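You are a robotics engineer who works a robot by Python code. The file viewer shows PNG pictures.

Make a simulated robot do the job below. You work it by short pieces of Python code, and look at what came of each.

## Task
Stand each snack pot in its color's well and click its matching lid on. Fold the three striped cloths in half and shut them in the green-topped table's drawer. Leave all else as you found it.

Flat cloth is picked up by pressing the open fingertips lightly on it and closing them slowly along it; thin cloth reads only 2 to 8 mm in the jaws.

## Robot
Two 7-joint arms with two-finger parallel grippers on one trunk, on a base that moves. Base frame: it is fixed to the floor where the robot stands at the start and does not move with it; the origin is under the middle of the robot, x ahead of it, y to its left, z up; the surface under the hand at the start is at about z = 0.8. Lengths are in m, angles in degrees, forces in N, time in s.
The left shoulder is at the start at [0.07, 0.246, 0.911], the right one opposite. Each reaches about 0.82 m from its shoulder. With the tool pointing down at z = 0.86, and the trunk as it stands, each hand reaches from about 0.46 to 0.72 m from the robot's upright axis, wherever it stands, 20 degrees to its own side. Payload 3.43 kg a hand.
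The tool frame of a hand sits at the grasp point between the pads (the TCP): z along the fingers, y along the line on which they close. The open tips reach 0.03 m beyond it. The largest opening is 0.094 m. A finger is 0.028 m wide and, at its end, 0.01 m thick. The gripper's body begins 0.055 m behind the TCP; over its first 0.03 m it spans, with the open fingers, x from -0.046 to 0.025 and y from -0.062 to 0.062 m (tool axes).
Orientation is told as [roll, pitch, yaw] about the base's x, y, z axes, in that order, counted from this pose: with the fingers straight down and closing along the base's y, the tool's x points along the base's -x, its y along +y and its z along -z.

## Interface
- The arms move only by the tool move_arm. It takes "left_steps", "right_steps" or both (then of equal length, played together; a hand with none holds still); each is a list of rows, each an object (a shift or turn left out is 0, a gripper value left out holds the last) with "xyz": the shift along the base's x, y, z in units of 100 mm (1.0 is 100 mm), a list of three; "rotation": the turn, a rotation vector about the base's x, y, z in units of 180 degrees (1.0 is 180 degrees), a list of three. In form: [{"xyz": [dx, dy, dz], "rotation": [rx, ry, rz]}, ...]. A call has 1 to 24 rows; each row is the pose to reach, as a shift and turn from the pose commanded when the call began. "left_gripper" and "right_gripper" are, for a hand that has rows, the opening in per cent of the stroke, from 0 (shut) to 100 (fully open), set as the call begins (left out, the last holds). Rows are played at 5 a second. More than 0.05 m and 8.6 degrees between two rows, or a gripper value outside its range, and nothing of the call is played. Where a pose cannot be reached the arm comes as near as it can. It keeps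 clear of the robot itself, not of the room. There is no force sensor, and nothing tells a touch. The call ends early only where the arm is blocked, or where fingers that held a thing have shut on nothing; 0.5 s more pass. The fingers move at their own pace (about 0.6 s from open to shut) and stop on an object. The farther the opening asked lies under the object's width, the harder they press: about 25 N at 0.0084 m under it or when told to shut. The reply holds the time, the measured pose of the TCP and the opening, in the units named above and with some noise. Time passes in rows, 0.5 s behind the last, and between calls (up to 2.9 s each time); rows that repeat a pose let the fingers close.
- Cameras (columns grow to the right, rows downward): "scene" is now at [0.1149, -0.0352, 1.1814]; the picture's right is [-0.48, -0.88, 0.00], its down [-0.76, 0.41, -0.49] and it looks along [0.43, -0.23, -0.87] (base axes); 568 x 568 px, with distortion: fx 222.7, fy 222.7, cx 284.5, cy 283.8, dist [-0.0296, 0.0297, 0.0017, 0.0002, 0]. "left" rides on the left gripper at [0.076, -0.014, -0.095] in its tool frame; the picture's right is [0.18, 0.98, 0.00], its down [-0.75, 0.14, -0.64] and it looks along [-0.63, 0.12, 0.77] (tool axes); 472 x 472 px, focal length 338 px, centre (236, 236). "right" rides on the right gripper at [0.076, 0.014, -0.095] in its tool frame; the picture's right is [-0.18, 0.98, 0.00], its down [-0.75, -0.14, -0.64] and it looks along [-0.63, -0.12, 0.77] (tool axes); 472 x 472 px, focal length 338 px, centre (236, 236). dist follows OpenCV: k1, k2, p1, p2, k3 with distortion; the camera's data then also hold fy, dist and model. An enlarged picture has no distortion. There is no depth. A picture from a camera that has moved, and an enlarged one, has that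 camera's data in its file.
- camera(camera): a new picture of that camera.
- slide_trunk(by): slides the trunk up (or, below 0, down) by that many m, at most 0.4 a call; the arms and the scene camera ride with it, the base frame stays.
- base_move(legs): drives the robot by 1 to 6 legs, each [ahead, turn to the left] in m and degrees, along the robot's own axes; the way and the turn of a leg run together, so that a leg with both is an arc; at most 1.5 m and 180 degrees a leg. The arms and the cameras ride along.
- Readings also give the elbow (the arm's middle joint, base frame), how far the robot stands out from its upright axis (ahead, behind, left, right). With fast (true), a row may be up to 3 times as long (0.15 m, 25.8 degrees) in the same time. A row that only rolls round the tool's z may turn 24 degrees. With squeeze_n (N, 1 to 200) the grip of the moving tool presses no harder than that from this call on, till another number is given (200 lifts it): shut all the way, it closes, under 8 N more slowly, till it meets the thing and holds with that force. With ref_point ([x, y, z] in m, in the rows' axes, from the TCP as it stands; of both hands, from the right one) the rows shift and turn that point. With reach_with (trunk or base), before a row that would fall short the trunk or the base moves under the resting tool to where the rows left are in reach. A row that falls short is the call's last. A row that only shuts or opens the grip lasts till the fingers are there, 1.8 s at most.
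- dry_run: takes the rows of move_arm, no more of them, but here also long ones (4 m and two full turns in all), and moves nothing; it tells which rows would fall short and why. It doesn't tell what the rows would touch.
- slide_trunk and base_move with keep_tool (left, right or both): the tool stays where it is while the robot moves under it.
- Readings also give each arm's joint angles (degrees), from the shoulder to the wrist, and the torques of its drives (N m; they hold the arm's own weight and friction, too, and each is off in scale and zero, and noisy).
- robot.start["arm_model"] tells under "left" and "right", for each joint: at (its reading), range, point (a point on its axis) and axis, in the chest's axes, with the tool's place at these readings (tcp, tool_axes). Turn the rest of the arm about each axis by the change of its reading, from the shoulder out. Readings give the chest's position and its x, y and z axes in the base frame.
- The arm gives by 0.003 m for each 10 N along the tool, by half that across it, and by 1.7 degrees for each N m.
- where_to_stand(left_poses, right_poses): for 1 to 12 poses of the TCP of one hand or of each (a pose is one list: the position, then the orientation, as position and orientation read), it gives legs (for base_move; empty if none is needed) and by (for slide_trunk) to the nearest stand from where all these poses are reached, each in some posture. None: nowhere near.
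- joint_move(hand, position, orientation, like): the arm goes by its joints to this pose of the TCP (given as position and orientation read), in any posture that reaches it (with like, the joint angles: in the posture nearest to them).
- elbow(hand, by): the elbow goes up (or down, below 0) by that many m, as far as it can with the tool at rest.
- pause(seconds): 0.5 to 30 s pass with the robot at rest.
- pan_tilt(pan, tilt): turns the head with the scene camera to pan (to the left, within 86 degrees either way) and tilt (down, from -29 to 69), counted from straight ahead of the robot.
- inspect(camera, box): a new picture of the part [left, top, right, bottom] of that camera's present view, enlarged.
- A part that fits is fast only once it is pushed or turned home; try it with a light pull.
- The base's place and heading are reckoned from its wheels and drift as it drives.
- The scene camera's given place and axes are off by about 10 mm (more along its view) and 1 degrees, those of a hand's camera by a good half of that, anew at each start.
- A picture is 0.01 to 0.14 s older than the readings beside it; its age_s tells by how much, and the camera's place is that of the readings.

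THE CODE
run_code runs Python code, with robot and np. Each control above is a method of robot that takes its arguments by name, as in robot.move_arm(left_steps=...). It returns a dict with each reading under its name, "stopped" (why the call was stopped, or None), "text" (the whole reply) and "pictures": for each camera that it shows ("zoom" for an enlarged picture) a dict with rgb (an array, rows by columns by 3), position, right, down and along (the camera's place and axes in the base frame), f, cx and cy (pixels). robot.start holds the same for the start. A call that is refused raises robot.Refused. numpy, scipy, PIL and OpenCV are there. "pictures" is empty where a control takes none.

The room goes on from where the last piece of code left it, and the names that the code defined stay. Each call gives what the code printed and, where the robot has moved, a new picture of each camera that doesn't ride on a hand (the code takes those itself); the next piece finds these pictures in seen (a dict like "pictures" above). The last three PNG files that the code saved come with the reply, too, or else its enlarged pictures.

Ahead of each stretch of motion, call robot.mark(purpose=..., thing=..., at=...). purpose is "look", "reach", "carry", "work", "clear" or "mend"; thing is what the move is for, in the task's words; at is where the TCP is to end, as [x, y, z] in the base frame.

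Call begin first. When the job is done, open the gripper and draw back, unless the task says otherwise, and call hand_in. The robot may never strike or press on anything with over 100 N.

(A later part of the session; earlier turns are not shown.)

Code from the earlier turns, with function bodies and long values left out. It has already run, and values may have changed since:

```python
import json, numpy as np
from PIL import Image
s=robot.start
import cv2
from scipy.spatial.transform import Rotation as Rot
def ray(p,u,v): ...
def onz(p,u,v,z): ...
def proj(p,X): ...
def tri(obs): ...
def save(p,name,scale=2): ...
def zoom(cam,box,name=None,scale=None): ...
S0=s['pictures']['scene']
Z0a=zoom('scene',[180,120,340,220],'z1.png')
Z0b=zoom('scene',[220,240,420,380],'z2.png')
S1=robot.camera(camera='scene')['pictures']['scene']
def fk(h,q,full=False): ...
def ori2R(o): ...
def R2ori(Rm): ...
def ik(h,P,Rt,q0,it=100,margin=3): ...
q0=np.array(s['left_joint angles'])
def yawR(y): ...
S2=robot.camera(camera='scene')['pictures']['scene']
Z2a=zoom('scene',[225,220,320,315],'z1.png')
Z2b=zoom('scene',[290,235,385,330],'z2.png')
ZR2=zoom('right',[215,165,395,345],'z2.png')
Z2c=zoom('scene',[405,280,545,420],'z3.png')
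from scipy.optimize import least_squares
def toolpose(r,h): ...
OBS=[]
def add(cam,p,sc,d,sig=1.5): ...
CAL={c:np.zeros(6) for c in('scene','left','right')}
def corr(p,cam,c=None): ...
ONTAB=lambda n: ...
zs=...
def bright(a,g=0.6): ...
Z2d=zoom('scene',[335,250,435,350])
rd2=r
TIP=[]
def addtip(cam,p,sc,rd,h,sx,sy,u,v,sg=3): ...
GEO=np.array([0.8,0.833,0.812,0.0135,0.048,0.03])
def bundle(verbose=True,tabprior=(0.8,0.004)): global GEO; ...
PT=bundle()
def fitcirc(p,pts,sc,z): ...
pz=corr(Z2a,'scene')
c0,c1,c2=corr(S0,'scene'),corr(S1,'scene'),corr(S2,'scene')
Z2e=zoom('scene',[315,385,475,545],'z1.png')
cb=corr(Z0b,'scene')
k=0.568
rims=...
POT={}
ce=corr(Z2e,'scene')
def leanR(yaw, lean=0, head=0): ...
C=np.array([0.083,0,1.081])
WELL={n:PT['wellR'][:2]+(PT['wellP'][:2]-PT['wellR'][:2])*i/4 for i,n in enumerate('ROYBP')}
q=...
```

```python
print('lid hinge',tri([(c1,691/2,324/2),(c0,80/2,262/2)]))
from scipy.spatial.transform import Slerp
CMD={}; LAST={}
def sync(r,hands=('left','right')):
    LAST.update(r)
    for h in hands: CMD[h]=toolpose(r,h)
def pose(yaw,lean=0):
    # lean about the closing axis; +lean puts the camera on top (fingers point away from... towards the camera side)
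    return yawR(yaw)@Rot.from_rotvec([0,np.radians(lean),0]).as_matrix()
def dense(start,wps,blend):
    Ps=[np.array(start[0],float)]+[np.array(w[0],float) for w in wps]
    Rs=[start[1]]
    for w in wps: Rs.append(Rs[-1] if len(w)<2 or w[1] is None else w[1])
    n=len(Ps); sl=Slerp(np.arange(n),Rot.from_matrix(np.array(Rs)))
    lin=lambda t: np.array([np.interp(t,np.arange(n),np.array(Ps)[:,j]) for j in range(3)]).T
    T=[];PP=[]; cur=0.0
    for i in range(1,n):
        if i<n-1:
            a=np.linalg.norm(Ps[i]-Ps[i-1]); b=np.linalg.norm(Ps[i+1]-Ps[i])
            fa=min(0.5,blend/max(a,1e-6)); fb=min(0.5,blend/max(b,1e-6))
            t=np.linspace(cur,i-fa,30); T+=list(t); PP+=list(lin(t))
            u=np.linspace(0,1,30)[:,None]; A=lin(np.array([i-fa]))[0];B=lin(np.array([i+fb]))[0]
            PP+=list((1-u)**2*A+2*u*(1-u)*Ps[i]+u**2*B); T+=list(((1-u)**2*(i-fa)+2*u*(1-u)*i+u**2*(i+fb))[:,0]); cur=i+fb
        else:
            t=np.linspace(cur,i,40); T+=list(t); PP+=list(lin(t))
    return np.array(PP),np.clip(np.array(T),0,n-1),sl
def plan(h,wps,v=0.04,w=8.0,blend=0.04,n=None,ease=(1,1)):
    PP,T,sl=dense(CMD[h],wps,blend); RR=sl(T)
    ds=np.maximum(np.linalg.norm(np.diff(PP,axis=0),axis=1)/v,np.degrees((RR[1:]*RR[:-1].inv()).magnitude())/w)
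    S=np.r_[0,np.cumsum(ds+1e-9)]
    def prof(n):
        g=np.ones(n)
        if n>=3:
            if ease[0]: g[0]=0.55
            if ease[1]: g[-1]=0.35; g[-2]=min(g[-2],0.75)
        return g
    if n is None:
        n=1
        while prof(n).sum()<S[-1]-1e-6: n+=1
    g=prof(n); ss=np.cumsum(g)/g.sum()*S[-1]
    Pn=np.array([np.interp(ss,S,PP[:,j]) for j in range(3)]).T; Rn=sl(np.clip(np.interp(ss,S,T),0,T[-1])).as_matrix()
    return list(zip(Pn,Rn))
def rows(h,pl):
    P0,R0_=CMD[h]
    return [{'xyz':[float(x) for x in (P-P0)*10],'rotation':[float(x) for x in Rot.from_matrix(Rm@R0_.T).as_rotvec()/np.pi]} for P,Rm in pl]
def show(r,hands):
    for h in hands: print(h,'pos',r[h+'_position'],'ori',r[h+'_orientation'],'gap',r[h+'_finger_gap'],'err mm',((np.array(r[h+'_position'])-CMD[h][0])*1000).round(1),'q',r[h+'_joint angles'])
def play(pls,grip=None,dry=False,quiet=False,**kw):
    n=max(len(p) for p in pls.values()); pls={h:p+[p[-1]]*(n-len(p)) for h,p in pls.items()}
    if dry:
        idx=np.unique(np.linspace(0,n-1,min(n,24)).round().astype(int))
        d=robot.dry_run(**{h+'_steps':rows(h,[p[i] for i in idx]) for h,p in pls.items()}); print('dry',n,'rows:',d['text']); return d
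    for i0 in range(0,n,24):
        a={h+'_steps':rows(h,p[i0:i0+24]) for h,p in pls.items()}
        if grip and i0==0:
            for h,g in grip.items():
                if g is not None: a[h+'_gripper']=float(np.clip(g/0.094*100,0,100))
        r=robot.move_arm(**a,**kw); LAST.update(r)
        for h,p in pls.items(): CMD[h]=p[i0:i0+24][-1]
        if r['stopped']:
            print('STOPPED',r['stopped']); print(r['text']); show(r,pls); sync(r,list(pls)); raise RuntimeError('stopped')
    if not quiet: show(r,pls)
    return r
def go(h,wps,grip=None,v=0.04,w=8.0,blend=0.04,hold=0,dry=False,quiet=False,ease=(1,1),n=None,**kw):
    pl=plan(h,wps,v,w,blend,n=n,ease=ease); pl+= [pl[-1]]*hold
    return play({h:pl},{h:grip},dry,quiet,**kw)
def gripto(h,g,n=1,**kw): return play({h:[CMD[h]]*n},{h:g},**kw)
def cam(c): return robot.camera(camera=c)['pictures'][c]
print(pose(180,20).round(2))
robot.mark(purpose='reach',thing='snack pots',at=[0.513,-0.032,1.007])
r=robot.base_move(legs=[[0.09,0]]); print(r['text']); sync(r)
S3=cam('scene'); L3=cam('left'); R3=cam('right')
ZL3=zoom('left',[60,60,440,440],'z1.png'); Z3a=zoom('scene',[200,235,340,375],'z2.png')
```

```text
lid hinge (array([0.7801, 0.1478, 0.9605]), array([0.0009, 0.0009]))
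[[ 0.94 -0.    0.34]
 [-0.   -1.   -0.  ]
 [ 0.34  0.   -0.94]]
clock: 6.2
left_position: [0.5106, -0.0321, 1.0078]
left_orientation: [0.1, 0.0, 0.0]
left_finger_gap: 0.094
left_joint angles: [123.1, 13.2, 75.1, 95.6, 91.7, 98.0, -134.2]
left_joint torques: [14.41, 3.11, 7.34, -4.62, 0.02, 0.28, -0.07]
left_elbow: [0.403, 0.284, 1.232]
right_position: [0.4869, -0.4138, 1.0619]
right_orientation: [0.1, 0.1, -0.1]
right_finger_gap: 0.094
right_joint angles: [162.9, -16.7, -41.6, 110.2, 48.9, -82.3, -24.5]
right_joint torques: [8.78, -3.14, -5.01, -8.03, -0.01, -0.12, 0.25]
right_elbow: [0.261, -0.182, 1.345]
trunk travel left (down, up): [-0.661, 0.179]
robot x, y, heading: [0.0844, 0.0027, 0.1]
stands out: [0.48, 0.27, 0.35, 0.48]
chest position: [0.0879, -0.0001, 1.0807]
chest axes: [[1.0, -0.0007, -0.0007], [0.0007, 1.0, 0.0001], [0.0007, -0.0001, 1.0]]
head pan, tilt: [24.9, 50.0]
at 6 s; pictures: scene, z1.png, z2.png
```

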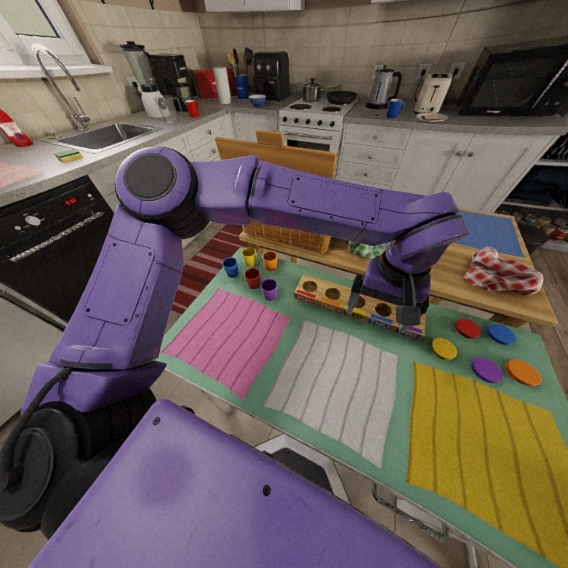

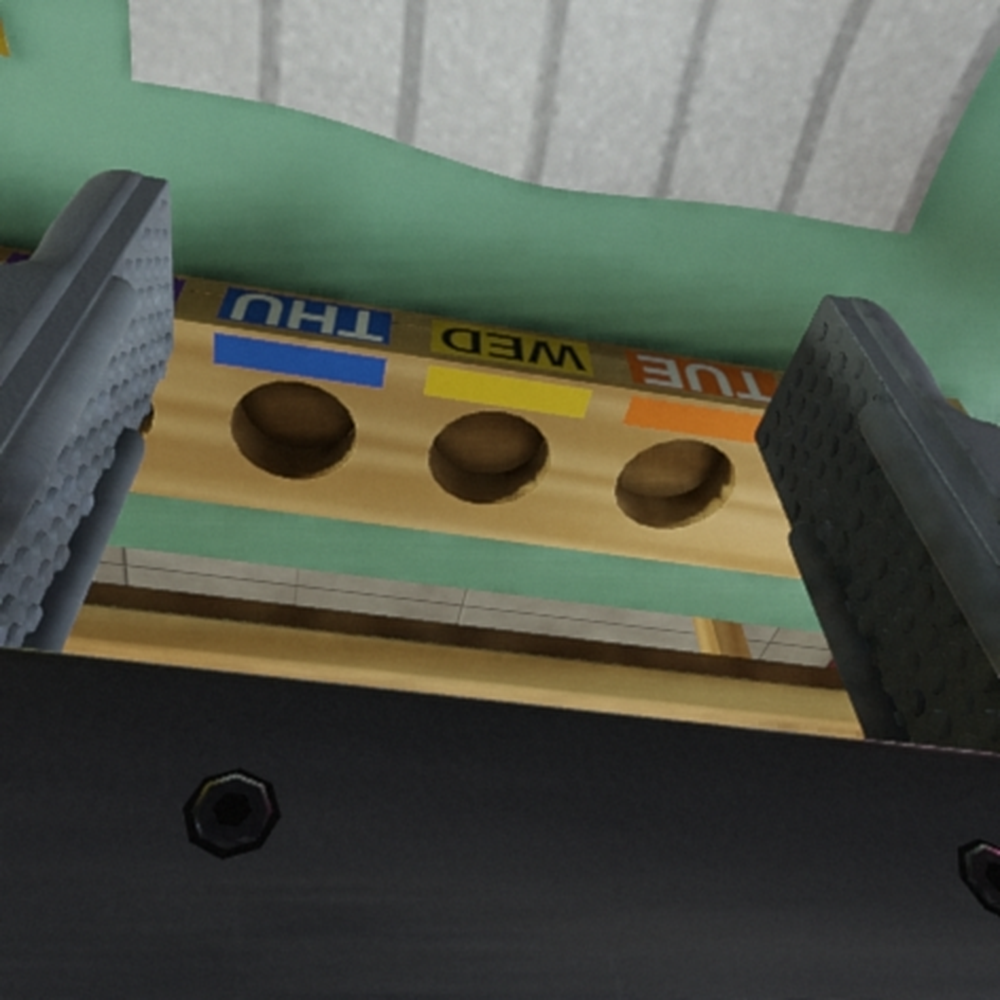

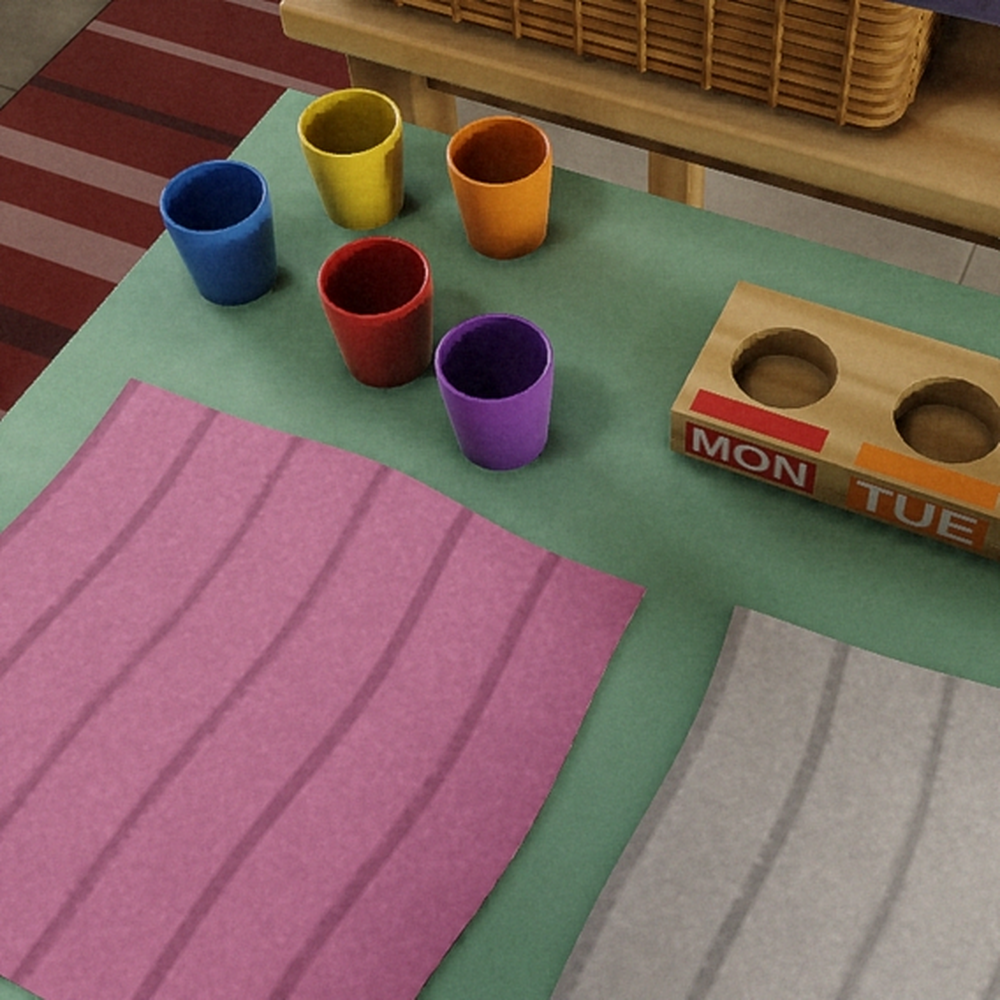

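```python
def chk(p,camn,sc,d):
    c=corr(p,camn); k=p['rgb'].shape[1]/sc
    for n,(u,v) in d.items():
        X=onz(c,u*k,v*k,PT[n][2]); print(camn,n,X,((X-PT[n])*1000).round(1))
dL3=dict(wBR=(132,80),wBL=(910,233),sOnr=(630,397),sOfr=(625,422))
chk(ZL3,'left',1000,dL3)
d3a=dict(pBL=(131,378),pBR=(645,589),wBL=(735,605),tabBL=(289,88),rackBL=(740,281),sRfl=(700,389),sRfr=(830,430),sRnr=(821,452),sRnl=(690,410),sOfl=(862,443),wellR=(785,367))
chk(Z3a,'scene',1000,d3a)
print('wood FL',tri([(pz,279*k,78*k),(corr(Z3a,'scene'),284*k,34*k)]))
print('wood FR bottom',tri([(corr(Z0a,'scene'),781*k,228*k),(corr(Z2c,'scene'),955*k,158*k)]))
print('wood FR top',tri([(corr(Z0a,'scene'),783*k,178*k),(corr(Z2c,'scene'),997*k,120*k)]))
c3=corr(S3,'scene')
print('lidTL',tri([(c1,438/2,71/2),(c2,468/2,256/2),(c3,216,138)]),'lidTR',tri([(c1,731/2,66/2),(c2,693/2,281/2),(c3,336,151)]))
print('lid low L on x=.78', [ (lambda o,d:o+d*(x-o[0])/d[0])(*ray(c1,482/2,296/2)) for x in (0.78,)])
print('basket foot',onz(corr(Z3a,'scene'),870*k,126*k,0.83))
for nm,pts in dict(B=[(231,428),(293,381),(356,430),(294,479)],Y=[(429,456),(490,411),(549,455),(487,502)],O=[(615,491),(690,440),(735,472),(660,528)]).items():
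    print(nm,fitcirc(corr(ZL3,'left'),pts,1000,GEO[1]),WELL[nm])
```

```text
left wBR [ 0.5487 -0.1367  0.8003] [-0.8 -0.1  0. ]
left wBL [0.5512 0.1344 0.8002] [-1.2  1.3  0. ]
left sOnr [0.6185 0.0465 0.8311] [-1.6  0.   0. ]
left sOfr [0.63   0.0482 0.8311] [-2.2  1.   0. ]
scene pBL [0.5539 0.4415 0.8003] [-1.9  1.2  0. ]
scene pBR [0.5433 0.1723 0.8002] [-2.1  0.9  0. ]
scene wBL [0.5511 0.1345 0.8002] [-1.4  1.4  0. ]
scene tabBL [0.766  0.4836 0.7988] [-1.6  0.1  0. ]
scene rackBL [0.6979 0.1896 0.8311] [-1.4  0.3  0. ]
scene sRfl [0.6301 0.1827 0.8311] [-2.   0.7  0. ]
scene sRfr [0.631  0.1226 0.8311] [-1.6 -0.1  0. ]
scene sRnr [0.6182 0.1224 0.831 ] [-2.   0.5  0. ]
scene sRnl [0.6174 0.1824 0.8311] [-1.8  0.5  0. ]
scene sOfl [0.6297 0.1078 0.8311] [-2.2  0.8  0. ]
scene wellR [0.6567 0.1525 0.8311] [-1.2  0.5  0. ]
wood FL (array([0.7574, 0.4716, 0.846 ]), array([0.0006, 0.0006]))
wood FR bottom (array([ 0.784 , -0.4868,  0.8242]), array([0.0004, 0.0004]))
wood FR top (array([ 0.7907, -0.4898,  0.8436]), array([0.0003, 0.0003]))
lidTL (array([0.7497, 0.4726, 1.1882]), array([0.0005, 0.001 , 0.0007])) lidTR (array([0.7644, 0.1531, 1.1884]), array([0.0006, 0.0017, 0.0021]))
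lid low L on x=.78 [array([0.78  , 0.4802, 0.9574])]
basket foot [0.8264 0.167  0.83  ]
B (array([ 0.6578, -0.0738]), np.float64(0.023666014992551013), np.float64(5.0366189443248407e-05)) [ 0.6591 -0.0745]
Y (array([0.6569, 0.0016]), np.float64(0.023156017165918013), np.float64(0.0001554078418885925)) [0.6587 0.001 ]
O (array([0.6572, 0.0775]), np.float64(0.023664839438607557), np.float64(9.279918771367169e-05)) [0.6583 0.0765]
at 6 s; pictures: none, as the robot has not moved
```

```python
DR=np.array([-0.0015,0.0007])
POT={n:v+DR for n,v in POT.items()}; WELL={n:v+DR for n,v in WELL.items()}
LID={n:PT['lid'+n][:2]+DR for n in 'ROYBP'}
ZT=0.799
def boxpts(x,y,z,st=0.004):
    g=np.meshgrid(*[np.linspace(a,b,max(2,int(abs(b-a)/st)+1)) for a,b in (x,y,z)]); return np.c_[g[0].ravel(),g[1].ravel(),g[2].ravel()]
def handpts(gap,h='left'):
    f=[]
    for sg in(-1,1):
        f.append(boxpts((-0.014,0.014),(sg*gap/2,sg*(gap/2+0.011)),(0.012,0.03),0.003))
        f.append(boxpts((-0.015,0.015),(sg*gap/2,sg*(gap/2+0.018)),(-0.055,0.012)))
    f.append(boxpts((-0.046,0.025),(-0.066,0.066),(-0.115,-0.055),0.008))
    cy=-0.014 if h=='left' else 0.014
    f.append(boxpts((0.06,0.11),(cy-0.02,cy+0.02),(-0.13,-0.08),0.008))
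    f.append(boxpts((-0.045,0.045),(-0.045,0.045),(-0.24,-0.115),0.012))
    return np.vstack(f)
def dcyl(W,c,r0,r1,z0,z1):
    rr=np.linalg.norm(W[:,:2]-c,axis=1); rad=np.interp(W[:,2],[z0,z1],[r0,r1])
    return np.hypot(np.maximum(rr-rad,0),np.maximum(W[:,2]-z1,0)).min()
def droom(W):
    d1=np.hypot(np.maximum(0.775-W[:,0],0),np.maximum(W[:,2]-0.85,0)).min()
    xl=np.interp(W[:,2],[0.95,1.19],[0.775,0.748])
    d2=np.linalg.norm(np.c_[np.maximum(xl-W[:,0],0),np.maximum(0.145-W[:,1],0),np.maximum(0.95-W[:,2],0)],axis=1).min()
    d3=np.hypot(np.maximum(0.81-W[:,0],0),np.maximum(0.145-W[:,1],0)).min()
    return min(d1,d2,d3)
C=np.array(LAST['chest position']); GOFF=0.016; LEAN=35
HP=handpts(0.066)
rem=list('PRBYO')
for n in 'PRBYO':
    rem.remove(n); out=[]
    for hd in(-45,-30,-15,0,15,30,45):
        Rt=pose(180+hd,LEAN); P=np.r_[POT[n],0.854]-Rt[:,2]*GOFF; W=P+HP@Rt.T
        q,ok=ik('left',P-C,Rt,[110,45,55,90,80,70,0])
        out.append(f"{hd}: {1000*min([dcyl(W,POT[m],0.0204,0.0253,ZT,0.854) for m in rem]+[1]):.0f}/{1000*droom(W):.0f} J6={q[5]:.0f}{'' if ok else 'X'}")
    print(n,' | '.join(out))
HPw=handpts(0.062)
for n in 'PRBYO':
    out=[]
    for hd in(-45,-30,-15,0,15):
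        Rt=pose(180+hd,LEAN); P=np.r_[WELL[n],0.870]-Rt[:,2]*GOFF; W=P+HPw@Rt.T
        q,ok=ik('left',P-C,Rt,[110,15,55,90,80,70,0])
        out.append(f"{hd}: {1000*min([dcyl(W,WELL[m],0.0204,0.0253,0.815,0.87) for m in 'ROYBP' if m!=n]):.0f} q={q.round(0)}{'' if ok else 'X'}")
    print('w',n,'\n     '.join(out))
```

```text
P -45: 0/127 J6=50 | -30: 0/128 J6=50 | -15: 1/133 J6=56 | 0: 3/140 J6=66 | 15: 3/140 J6=76 | 30: 11/142 J6=86 | 45: 22/136 J6=93
R -45: 20/104 J6=54 | -30: 17/106 J6=51 | -15: 21/111 J6=54 | 0: 23/118 J6=61 | 15: 24/118 J6=70 | 30: 27/120 J6=80 | 45: 27/114 J6=88
B -45: 30/89 J6=61 | -30: 39/90 J6=54 | -15: 36/95 J6=53 | 0: 27/102 J6=56 | 15: 16/102 J6=64 | 30: 8/104 J6=73 | 45: 6/98 J6=81
Y -45: 18/17 J6=59 | -30: 8/19 J6=50 | -15: 5/24 J6=47 | 0: 5/31 J6=50 | 15: 1/31 J6=58 | 30: 0/33 J6=67 | 45: 5/27 J6=76
O -45: 1000/8 J6=53 | -30: 1000/9 J6=46 | -15: 1000/14 J6=47 | 0: 1000/21 J6=52 | 15: 1000/21 J6=61 | 30: 1000/23 J6=71 | 45: 1000/17 J6=80
w P -45: 8 q=[102.   2.  68.  78.  72.  49.  26.]
     -30: 1 q=[106.  -3.  65.  78.  65.  55.  46.]
     -15: 0 q=[108.  -9.  63.  75.  62.  64.  60.]
     0: 2 q=[108. -15.  61.  68.  62.  73.  69.]
     15: 6 q=[100. -20.  68.  57.  50.  90.  70.]
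w R -45: 11 q=[111.  53.  58. 108.  82.  44.  -4.]
     -30: 5 q=[115.  50.  54. 112.  65.  46.  27.]
     -15: 6 q=[118.  45.  52. 114.  53.  53.  51.]
     0: 2 q=[119.  39.  50. 113.  48.  62.  68.]
     15: 0 q=[120.  32.  50. 110.  48.  72.  80.]
w B -45: 8 q=[105.  16.  66.  91.  71.  47.  25.]
     -30: 1 q=[108.  11.  63.  92.  61.  53.  48.]
     -15: 0 q=[111.   5.  61.  90.  58.  61.  64.]
     0: 2 q=[112.  -1.  60.  85.  58.  71.  74.]
     15: 0 q=[112.  -8.  59.  78.  61.  80.  81.]
w Y -45: 8 q=[107.  29.  64. 100.  72.  45.  20.]
     -30: 1 q=[111.  24.  60. 102.  60.  50.  46.]
     -15: 0 q=[113.  19.  59. 101.  54.  59.  63.]
     0: 2 q=[114.  12.  58.  98.  54.  68.  76.]
     15: 0 q=[115.   5.  57.  93.  56.  77.  84.]
w O -45: 8 q=[109.  41.  61. 106.  75.  44.  11.]
     -30: 1 q=[113.  37.  57. 109.  61.  48.  39.]
     -15: 0 q=[115.  32.  55. 109.  52.  56.  59.]
     0: 2 q=[117.  25.  54. 107.  50.  65.  74.]
     15: 0 q=[117.  18.  54. 103.  52.  75.  84.]
at 6 s; pictures: none, as the robot has not moved
```

```python
def intool(p,camn,rd,h,u,v,ax,val):
    o,d=ray(corr(p,camn),u,v); P,Rt=toolpose(rd,h); o=Rt.T@(o-P); d=Rt.T@d
    return o+d*(val-o[ax])/d[ax]
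kk=472/800
for nm,(u,v) in dict(stepout=(697,337),stepin=(565,325),tipout=(425,135),padback=(305,125),rib=(365,365),ribin=(335,400)).items():
    print(nm,intool(zs[3],'right',rd2,'right',u*kk,v*kk,0,0.013))
def handpts(gap,h='left'):
    f=[]
    for sg in(-1,1):
        f.append(boxpts((-0.014,0.014),(sg*gap/2,sg*(gap/2+0.011)),(0.008,0.03),0.003))
        f.append(boxpts((-0.014,0.014),(sg*gap/2,sg*(gap/2+0.018)),(-0.055,0.008)))
    f.append(boxpts((-0.046,0.025),(-0.066,0.066),(-0.115,-0.055),0.008))
    cy=-0.014 if h=='left' else 0.014
    f.append(boxpts((0.06,0.11),(cy-0.02,cy+0.02),(-0.13,-0.08),0.008))
    f.append(boxpts((-0.045,0.045),(-0.045,0.045),(-0.24,-0.115),0.012))
    return np.vstack(f)
HP=handpts(0.066); GOFF=0.017
rem=list('PRBYO')
for n in 'PRBYO':
    rem.remove(n); out=[]; ln=20 if n in 'PRB' else 35
    for hd in(-45,-30,-15,0,15,30,45):
        Rt=pose(180+hd,ln); P=np.r_[POT[n],0.854]-Rt[:,2]*GOFF; W=P+HP@Rt.T
        q,ok=ik('left',P-C,Rt,[110,45,55,90,80,70,0])
        out.append(f"{hd}: {1000*min([dcyl(W,POT[m],0.0204,0.0253,ZT,0.854) for m in rem]+[1]):.0f}/{1000*droom(W):.0f} J6={q[5]:.0f}{'' if ok else 'X'}")
    print(n,' | '.join(out))
for hd in (-45,-60,-75):
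    Rt=pose(180+hd,20); P=np.r_[POT['P'],0.854]-Rt[:,2]*GOFF; W=P+HP@Rt.T
    print('P',hd,dcyl(W,POT['R'],0.0204,0.0253,ZT,0.854),ik('left',P-C,Rt,[110,45,55,90,80,70,0]))
    P=np.r_[WELL['P'],0.92]-Rt[:,2]*GOFF; print('   well',ik('left',P-C,Rt,[110,5,55,70,80,70,0]))
```

```text
stepout [0.013 0.063 0.002]
stepin [0.013  0.0576 0.005 ]
tipout [0.013  0.0581 0.0278]
padback [0.013  0.0522 0.0316]
rib [0.013  0.0472 0.0042]
ribin [0.013  0.0449 0.0014]
P -45: 4/103 J6=66 | -30: 4/99 J6=66 | -15: 6/100 J6=68 | 0: 3/107 J6=72 | 15: 5/107 J6=76 | 30: 13/113 J6=82 | 45: 24/123 J6=87
R -45: 24/81 J6=69 | -30: 19/77 J6=67 | -15: 21/78 J6=68 | 0: 24/85 J6=71 | 15: 25/85 J6=75 | 30: 29/91 J6=79 | 45: 29/101 J6=84
B -45: 32/65 J6=74 | -30: 42/61 J6=70 | -15: 38/62 J6=69 | 0: 29/69 J6=70 | 15: 18/70 J6=73 | 30: 10/75 J6=77 | 45: 7/85 J6=81
Y -45: 18/18 J6=59 | -30: 9/19 J6=50 | -15: 5/24 J6=47 | 0: 8/32 J6=50 | 15: 2/31 J6=58 | 30: 0/33 J6=67 | 45: 6/27 J6=76
O -45: 1000/8 J6=53 | -30: 1000/9 J6=47 | -15: 1000/14 J6=47 | 0: 1000/22 J6=53 | 15: 1000/21 J6=62 | 30: 1000/23 J6=71 | 45: 1000/17 J6=80
P -45 0.003668951580513835 (array([118.4037,  68.2576,  52.4668, 113.359 ,  78.8673,  65.8516, -22.515 ]), True)
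   well (array([107.9349,  -7.1364,  69.7218,  60.8576,  90.1563,  72.0026,  -0.2897]), True)
P -60 0.010294933600718058 (array([116.5888,  67.3778,  54.0376, 109.4182,  85.8301,  67.977 , -43.8535]), True)
   well (array([106.0849,  -6.0997,  71.2536,  58.6248,  94.2185,  72.6414, -19.8933]), True)
P -75 0.02185331765423371 (array([114.7714,  65.341 ,  55.4199, 104.9406,  91.2745,  71.9522, -64.5553]), True)
   well (array([104.0472,  -6.6787,  72.6619,  53.9029,  97.8343,  76.1135, -41.1045]), True)
at 6 s; pictures: none, as the robot has not moved
```

```python
ZRIM=0.854
def potpose(c,z,hd,ln):
    Rt=pose(180+hd,ln); return np.r_[c,z]-Rt[:,2]*GOFF, Rt
Pg,Rg=potpose(POT['P'],ZRIM,-65,20)
pre=Pg-Rg[:,2]*0.02+[0,0,0.03]
wps=[(pre+[-0.015,-0.03,0.04],pose(105,18)),(pre,Rg)]
d=go('left',wps,dry=True)
if 'every row' in d['text']:
    robot.mark(purpose='reach',thing='purple snack pot',at=list(map(float,pre)))
    r=go('left',wps,grip=0.070)
    L4=cam('left'); rd4=r; save(L4,'l.png')
    print(proj(corr(L4,'left'),[np.r_[POT[n],ZRIM] for n in 'PRBYO'])*2)
```

```text
dry 17 rows: every row is in reach
left pos [0.5885, 0.2771, 0.9188] ori [0.3, 20.0, 115.2] gap 0.07 err mm [-0.7  0.7  0. ] q [117.0, 69.8, 61.8, 108.5, 85.5, 79.7, -54.0]
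[[ 483.4383  317.5672]
 [ 262.9121  493.0856]
 [  55.7665  714.5126]
 [-157.708   508.1127]
 [ -86.9798  223.5218]]
at 10 s; pictures: scene, l.png
```

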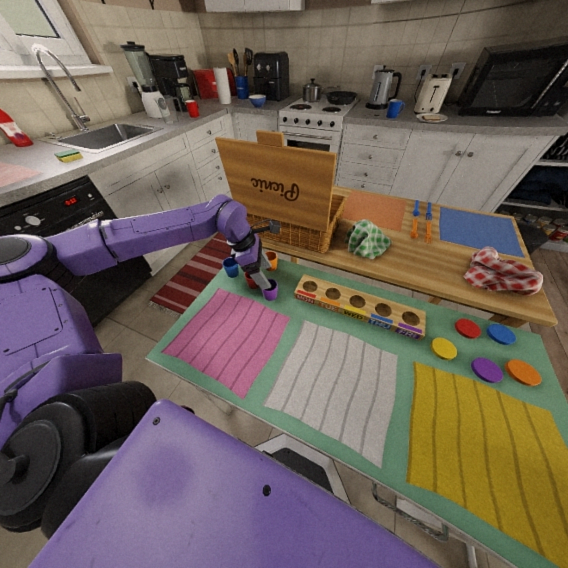

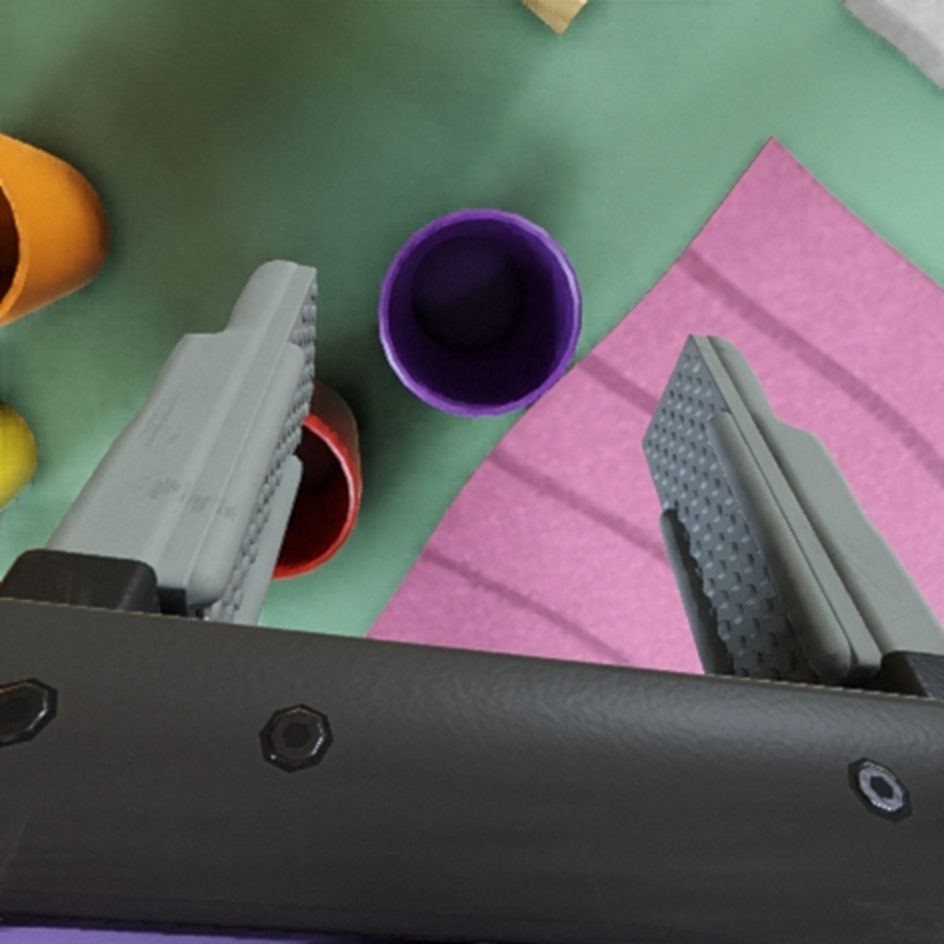

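```python
from scipy.ndimage import map_coordinates, gaussian_filter
def edgefit(p,camn,c0,z,r0,span=0.004,ang=None,fixr=False,sm=0.7,its=2,Bm=None):
    c=corr(p,camn); img=np.stack([gaussian_filter(p['rgb'][...,i].astype(float),sm) for i in range(3)],-1)
    cc=np.array(c0,float)[:2]; rr=r0; th=np.radians(np.arange(0,360,5.) if ang is None else np.array(ang,float))
    for it in range(its):
        sp=span if it==0 else min(span,0.0015); ds=np.linspace(-sp,sp,61); pts=[];ws=[]
        for t in th:
            e=np.array([np.cos(t),np.sin(t)]); X=np.c_[cc+np.outer(rr+ds,e),np.full(len(ds),z)]
            uv=proj(c,X)-0.5
            if uv.min()<1 or uv.max()>img.shape[0]-2: continue
            pr=np.stack([map_coordinates(img[...,i],[uv[:,1],uv[:,0]],order=3 if False else 1) for i in range(3)],1)
            pr=pr/(pr.sum(1,keepdims=True)+40)
            g=np.linalg.norm(np.gradient(pr,axis=0),axis=1); g=gaussian_filter(g,2); j=g[2:-2].argmax()+2
            pts.append(X[j,:2]); ws.append(g[j])
        pts=np.array(pts)
        f=lambda x: np.linalg.norm(pts-x[:2],axis=1)-(r0 if fixr else x[2])
        o=least_squares(f,np.r_[cc,rr],loss='cauchy',f_scale=0.0002); cc=o.x[:2]; rr=r0 if fixr else o.x[2]
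    return cc,rr,float(np.mean(np.abs(f(o.x))<0.0004))
def overlay(p,camn,circs,name,scale=2,pts=(),g=1.0):
    c=corr(p,camn); im=cv2.resize(bright(p['rgb'],g),None,fx=scale,fy=scale,interpolation=cv2.INTER_CUBIC)
    for cc,z,rr in circs:
        t=np.linspace(0,2*np.pi,48); uv=proj(c,np.c_[cc[0]+rr*np.cos(t),cc[1]+rr*np.sin(t),np.full(48,z)])*scale
        for u,v in uv: cv2.circle(im,(int(u),int(v)),1,(0,255,255),-1)
    for X in pts:
        u,v=proj(c,X)[0]*scale; cv2.drawMarker(im,(int(u),int(v)),(255,0,255),cv2.MARKER_CROSS,14,1)
    Image.fromarray(im).save(name)
cP=edgefit(L4,'left',POT['P'],ZRIM,0.0252); print(cP,POT['P'])
print('pBR',onz(corr(L4,'left'),773/2,137/2,0.8003),PT['pBR'][:2]+DR)
Pg,Rg=potpose(cP[0],ZRIM,-65,20)
robot.mark(purpose='reach',thing='purple snack pot',at=list(map(float,Pg)))
go('left',[(Pg+[0,0,0.018]-Rg[:,2]*0.006,Rg),(Pg,Rg)],v=0.02)
r=gripto('left',0.0,squeeze_n=9)
L5=cam('left'); save(L5,'l.png')
Z=zoom('scene',[235,245,315,325],'z1.png')
```

```text
(array([0.595 , 0.2655]), np.float64(0.025806316022874844), 0.8472222222222222) [0.5945 0.2649]
pBR [0.5445 0.1724 0.8003] [0.5439 0.1721]
left pos [0.5919, 0.2707, 0.8702] ori [0.2, 19.9, 115.1] gap 0.07 err mm [-0.6 -0.1  0.2] q [111.5, 67.9, 59.9, 107.8, 85.4, 71.5, -51.2]
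left pos [0.5923, 0.2708, 0.8704] ori [0.3, 19.9, 115.1] gap 0.05 err mm [-0.2  0.   0.4] q [111.5, 67.9, 60.0, 107.7, 85.5, 71.6, -51.3]
at 14 s; pictures: scene, l.png, z1.png
```

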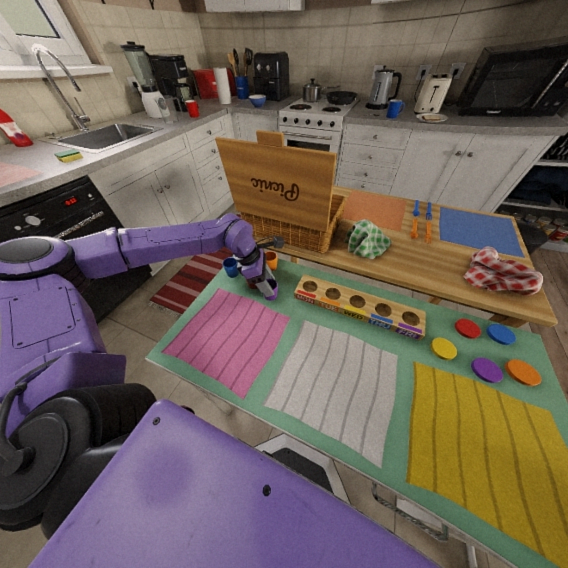

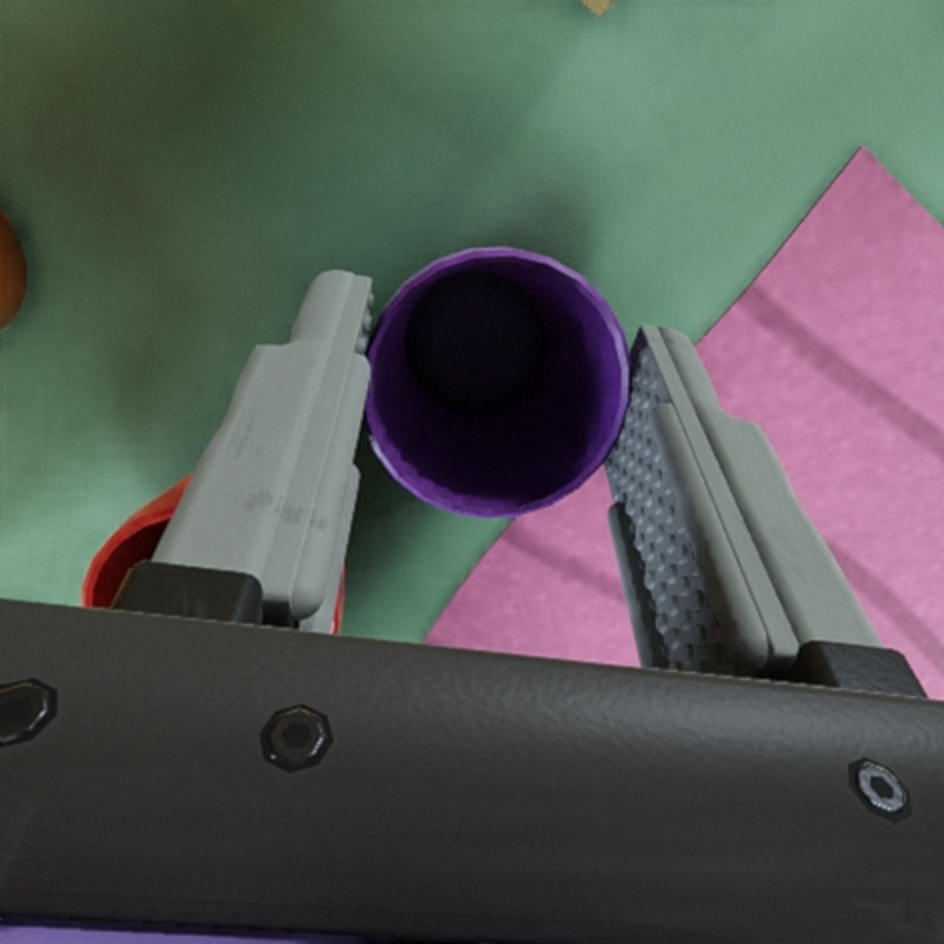

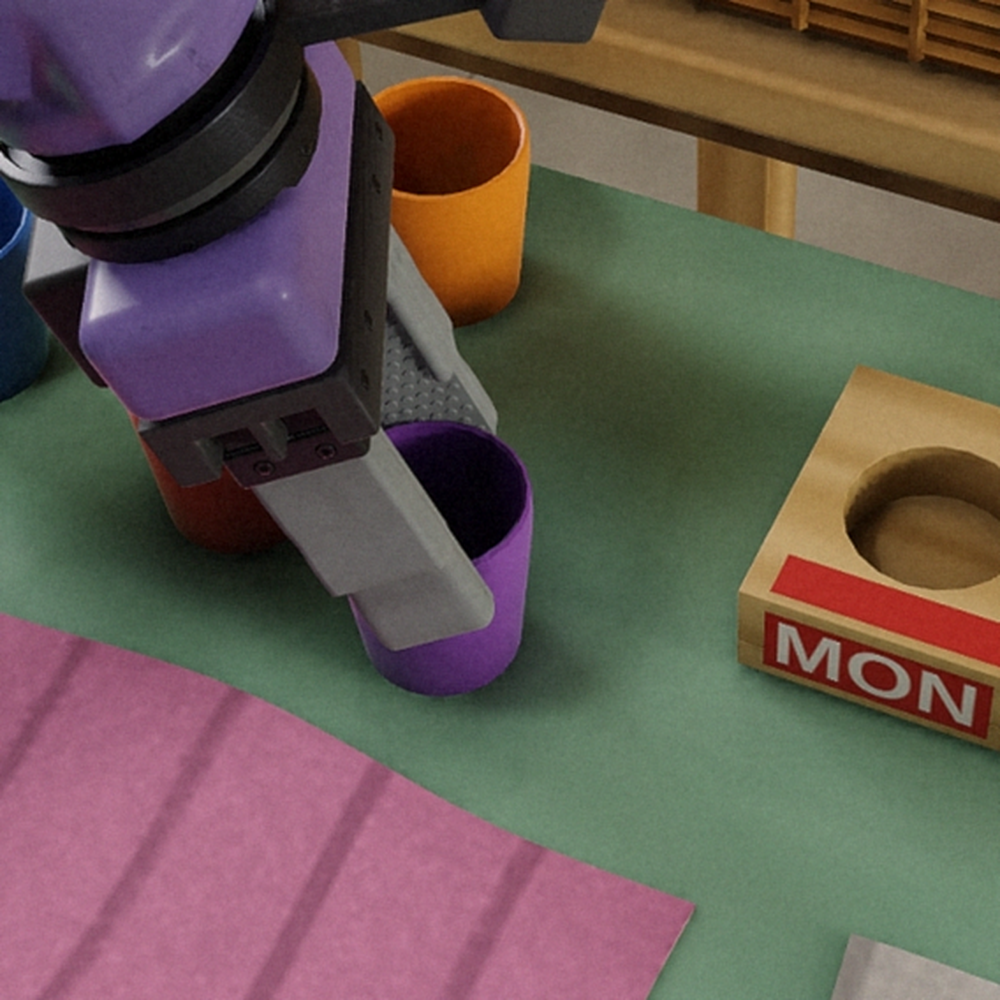

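```python
c5=edgefit(L5,'left',cP[0],ZRIM,0.0255,ang=list(range(-120,-10,4))+list(range(70,160,4))); print(c5)
for z in(0.852,0.854,0.856,0.858): print(z,edgefit(L4,'left',cP[0],z,0.0255)[:2],edgefit(L5,'left',cP[0],z,0.0255,ang=list(range(-120,-10,4))+list(range(70,160,4)))[:2])
Pw,Rw=potpose(WELL['P'],ZRIM+(0.840-ZT),-55,20)
P0=CMD['left'][0]
wps=[(P0+[0,-0.005,0.065],Rg),(Pw+[-0.005,0.03,0.028],Rw),(Pw,Rw)]
d=go('left',wps,dry=True)
if 'every row' in d['text']:
    robot.mark(purpose='carry',thing='purple snack pot',at=list(map(float,Pw-[0,0,0.027])))
    r=go('left',wps,v=0.04,blend=0.035)
    L6=cam('left'); save(L6,'l.png')
    Z6=zoom('scene',[365,275,445,355],'z1.png')
```

```text
(array([0.596 , 0.2656]), np.float64(0.025921383371883686), 0.8823529411764706)
0.852 (array([0.5947, 0.2656]), np.float64(0.026115525148650492)) (array([0.5956, 0.2659]), np.float64(0.02634135623539819))
0.854 (array([0.595 , 0.2655]), np.float64(0.025804379945422506)) (array([0.596 , 0.2656]), np.float64(0.025921383371883686))
0.856 (array([0.5953, 0.2654]), np.float64(0.02550701006681173)) (array([0.5965, 0.2654]), np.float64(0.0254968137865165))
0.858 (array([0.5956, 0.2652]), np.float64(0.025199384453146415)) (array([0.5969, 0.2651]), np.float64(0.025072869843394824))
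dry 14 rows: every row is in reach
left pos [0.6538, -0.1448, 0.9114] ori [0.0, 19.9, 125.0] gap 0.05 err mm [-0.8 -0.2  0.4] q [101.9, -5.5, 73.6, 60.2, 86.2, 72.3, -11.5]
at 17 s; pictures: scene, l.png, z1.png
```

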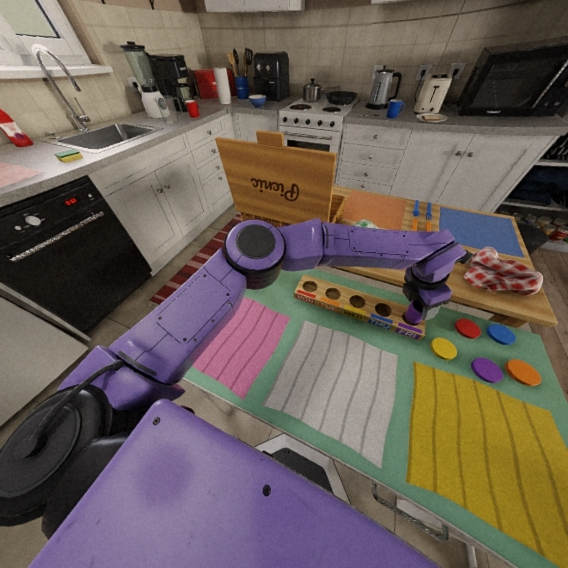

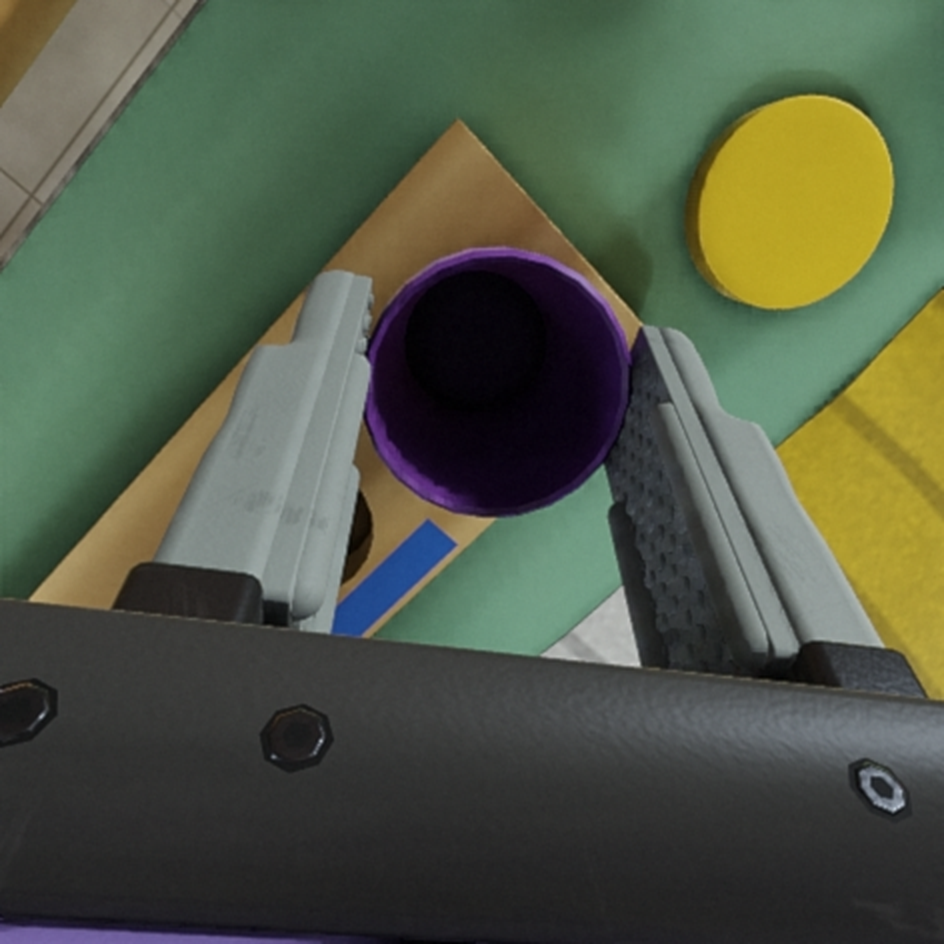

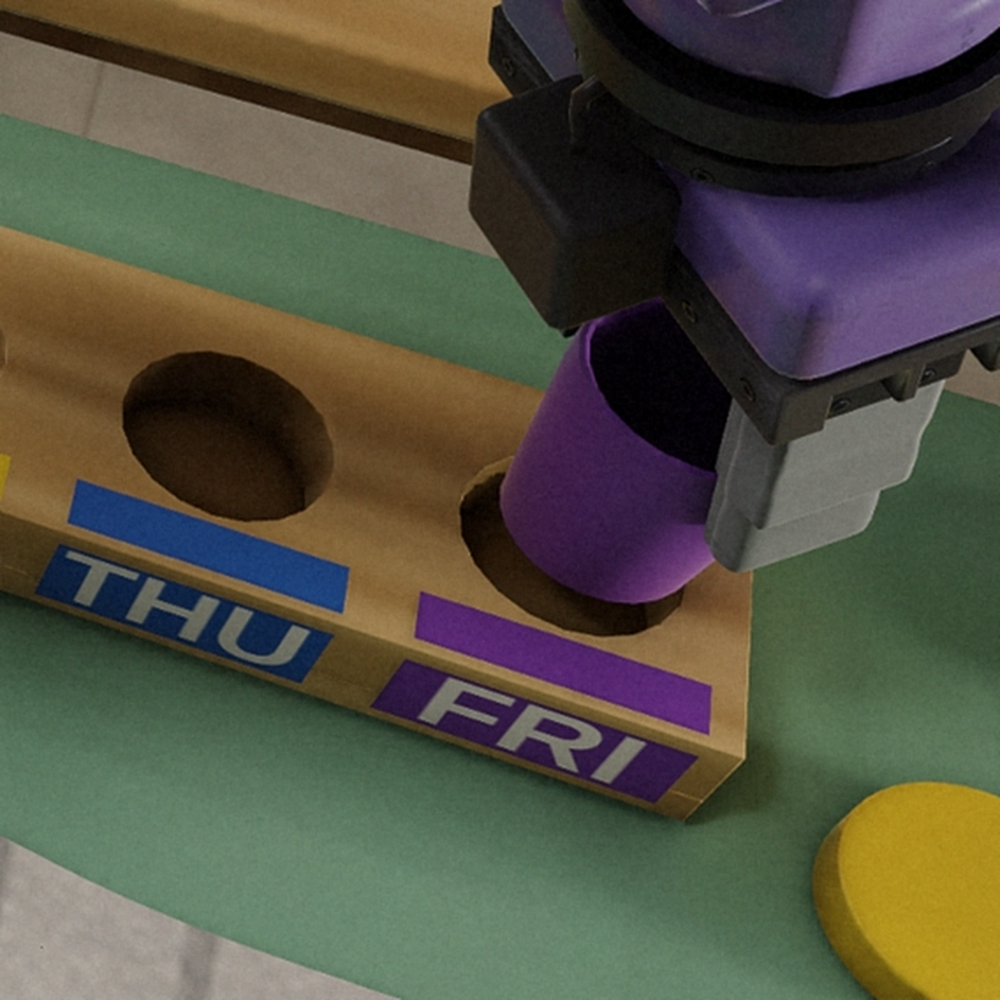

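```python
c6=corr(L6,'left'); z6=corr(Z6,'scene')
print('rackBR',onz(c6,459/2,119/2,0.8311),PT['rackBR'][:2]+DR, tri([(c6,459/2,119/2),(corr(Z0a,'scene'),306*k,474*k)]))
print('sBfr',tri([(c6,428/2,519/2),(z6,349*k,567*k),(corr(ZL3,'left'),214*.472,362*.472)]),'sBnr',tri([(c6,458/2,544/2),(z6,343*k,613*k),(corr(ZL3,'left'),217*.472,333*.472)]))
print('lidY',edgefit(L6,'left',LID['Y'],0.8102,0.0295,ang=range(100,340,5)),LID['Y'])
print('rim',edgefit(L6,'left',WELL['P'],ZRIM+0.041+0.002,0.0255,ang=list(range(-120,-10,4))+list(range(70,160,4))),WELL['P'])
print('foot',fitcirc(z6,[(501,500),(510,537),(540,572),(580,595),(620,604),(660,598),(685,583)],1000,0.840))
print('well',fitcirc(z6,[(460,508),(470,553),(500,590),(545,620),(600,635),(645,631),(680,606),(480,470)],1000,0.8311))
print('wellB',fitcirc(z6,[(123,410),(150,365),(205,351),(280,375),(333,452),(305,505),(245,521),(160,482)],1000,0.8311))
for z in (0.808,0.811,0.813,0.815):
    print(z,fitcirc(z6,[(135,425),(165,405),(215,403),(262,425),(295,465),(305,500)],1000,z))
Image.fromarray(bright(Z6['rgb'][170:330,40:220],0.5)).resize((900,800),Image.LANCZOS).save('z1.png')
```

```text
rackBR [ 0.6985 -0.1844  0.8311] [ 0.6986 -0.1855] (array([ 0.6983, -0.185 ,  0.8322]), array([0.0007, 0.0007]))
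sBfr (array([ 0.6295, -0.1027,  0.8336]), array([0.001 , 0.0003, 0.0007])) sBnr (array([ 0.6171, -0.1025,  0.8333]), array([0.0007, 0.0008, 0.0001]))
lidY (array([ 0.6138, -0.2413]), np.float64(0.03001074142332657), 0.9583333333333334) [ 0.6129 -0.2431]
rim (array([ 0.6588, -0.1497]), np.float64(0.02515380735003951), 0.9607843137254902) [ 0.658  -0.1493]
foot (array([ 0.657 , -0.1505]), np.float64(0.020105573036925055), np.float64(0.000189736659411948))
well (array([ 0.658 , -0.1491]), np.float64(0.0242295497371739), np.float64(6.79401820895074e-05))
wellB (array([ 0.6575, -0.0733]), np.float64(0.023640897957270084), np.float64(0.00025570043040967907))
0.808 (array([ 0.6634, -0.0764]), np.float64(0.020779574792818986), np.float64(0.0002945455457672185))
0.811 (array([ 0.661 , -0.0758]), np.float64(0.020670061374665396), np.float64(0.00029299321903161784))
0.813 (array([ 0.6594, -0.0755]), np.float64(0.02059705242928096), np.float64(0.0002919583345409531))
0.815 (array([ 0.6578, -0.0751]), np.float64(0.02052404348386441), np.float64(0.00029092345005047443))
at 17 s; pictures: z1.png
```

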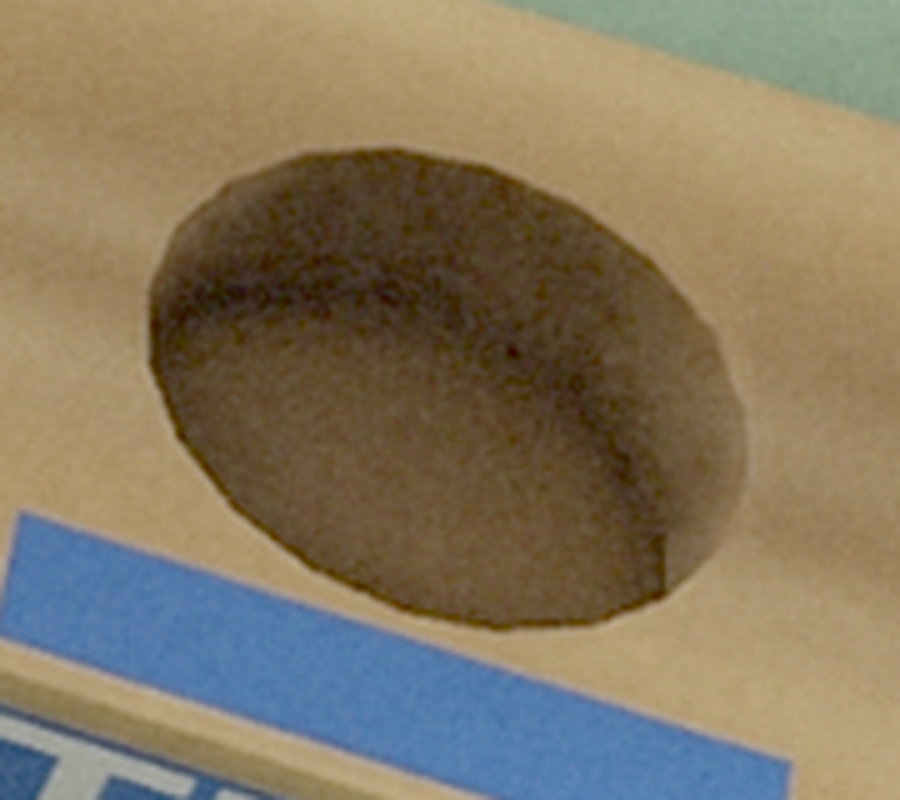

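```python
Pd=Pw+[0.0003,0.001,-(0.840-0.8125)]
r=go('left',[(Pd,Rw)],v=0.012)
print(r['left_joint torques'])
L7=cam('left')
robot.mark(purpose='clear',thing='purple snack pot',at=list(map(float,Pd+[0,0,0.04])))
gripto('left',0.068)
L8=cam('left'); save(L8,'l0.png')
aa=list(range(-120,-10,4))+list(range(70,160,4))
for Lx in(L7,L8): print(edgefit(Lx,'left',WELL['P'],0.8695,0.0255,ang=aa))
ZRIM=0.855
Pg,Rg=potpose(POT['R'],ZRIM,-65,20)
pre=Pg-Rg[:,2]*0.015+[0,0,0.025]
robot.mark(purpose='reach',thing='red snack pot',at=list(map(float,Pg)))
r=go('left',[(Pd+[-0.005,0.008,0.055],Rw),(pre+[0,-0.03,0.03],Rg),(pre,Rg)],grip=0.070,v=0.045,blend=0.03)
L9=cam('left'); cR=edgefit(L9,'left',POT['R'],ZRIM,0.0255); print(cR,POT['R'])
overlay(L9,'left',[(cR[0],ZRIM,cR[1])],'l.png')
Z=zoom('scene',[365,275,445,355],'z1.png')
```

```text
left pos [0.6543, -0.1437, 0.8838] ori [0.1, 20.1, 125.1] gap 0.05 err mm [-0.6 -0.1  0.3] q [99.1, -5.4, 72.6, 60.4, 85.0, 69.4, -10.1]
[17.28, 2.65, 6.88, -2.82, -0.21, -0.14, -0.05]
left pos [0.6545, -0.1437, 0.8834] ori [0.1, 20.1, 125.1] gap 0.068 err mm [-0.4 -0.1 -0.1] q [99.1, -5.4, 72.6, 60.4, 85.0, 69.4, -10.1]
(array([ 0.6592, -0.1486]), np.float64(0.02536063408074309), 0.9215686274509803)
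(array([ 0.6588, -0.1477]), np.float64(0.025277123243390237), 0.803921568627451)
left pos [0.6112, 0.3467, 0.9108] ori [0.0, 20.0, 115.2] gap 0.071 err mm [-0.7  0.3  0.7] q [115.7, 72.0, 61.0, 98.2, 87.1, 82.6, -67.7]
(array([0.6163, 0.3361]), np.float64(0.02519721221803317), 0.75) [0.6165 0.3364]
at 22 s; pictures: scene, l0.png, l.png, z1.png
```

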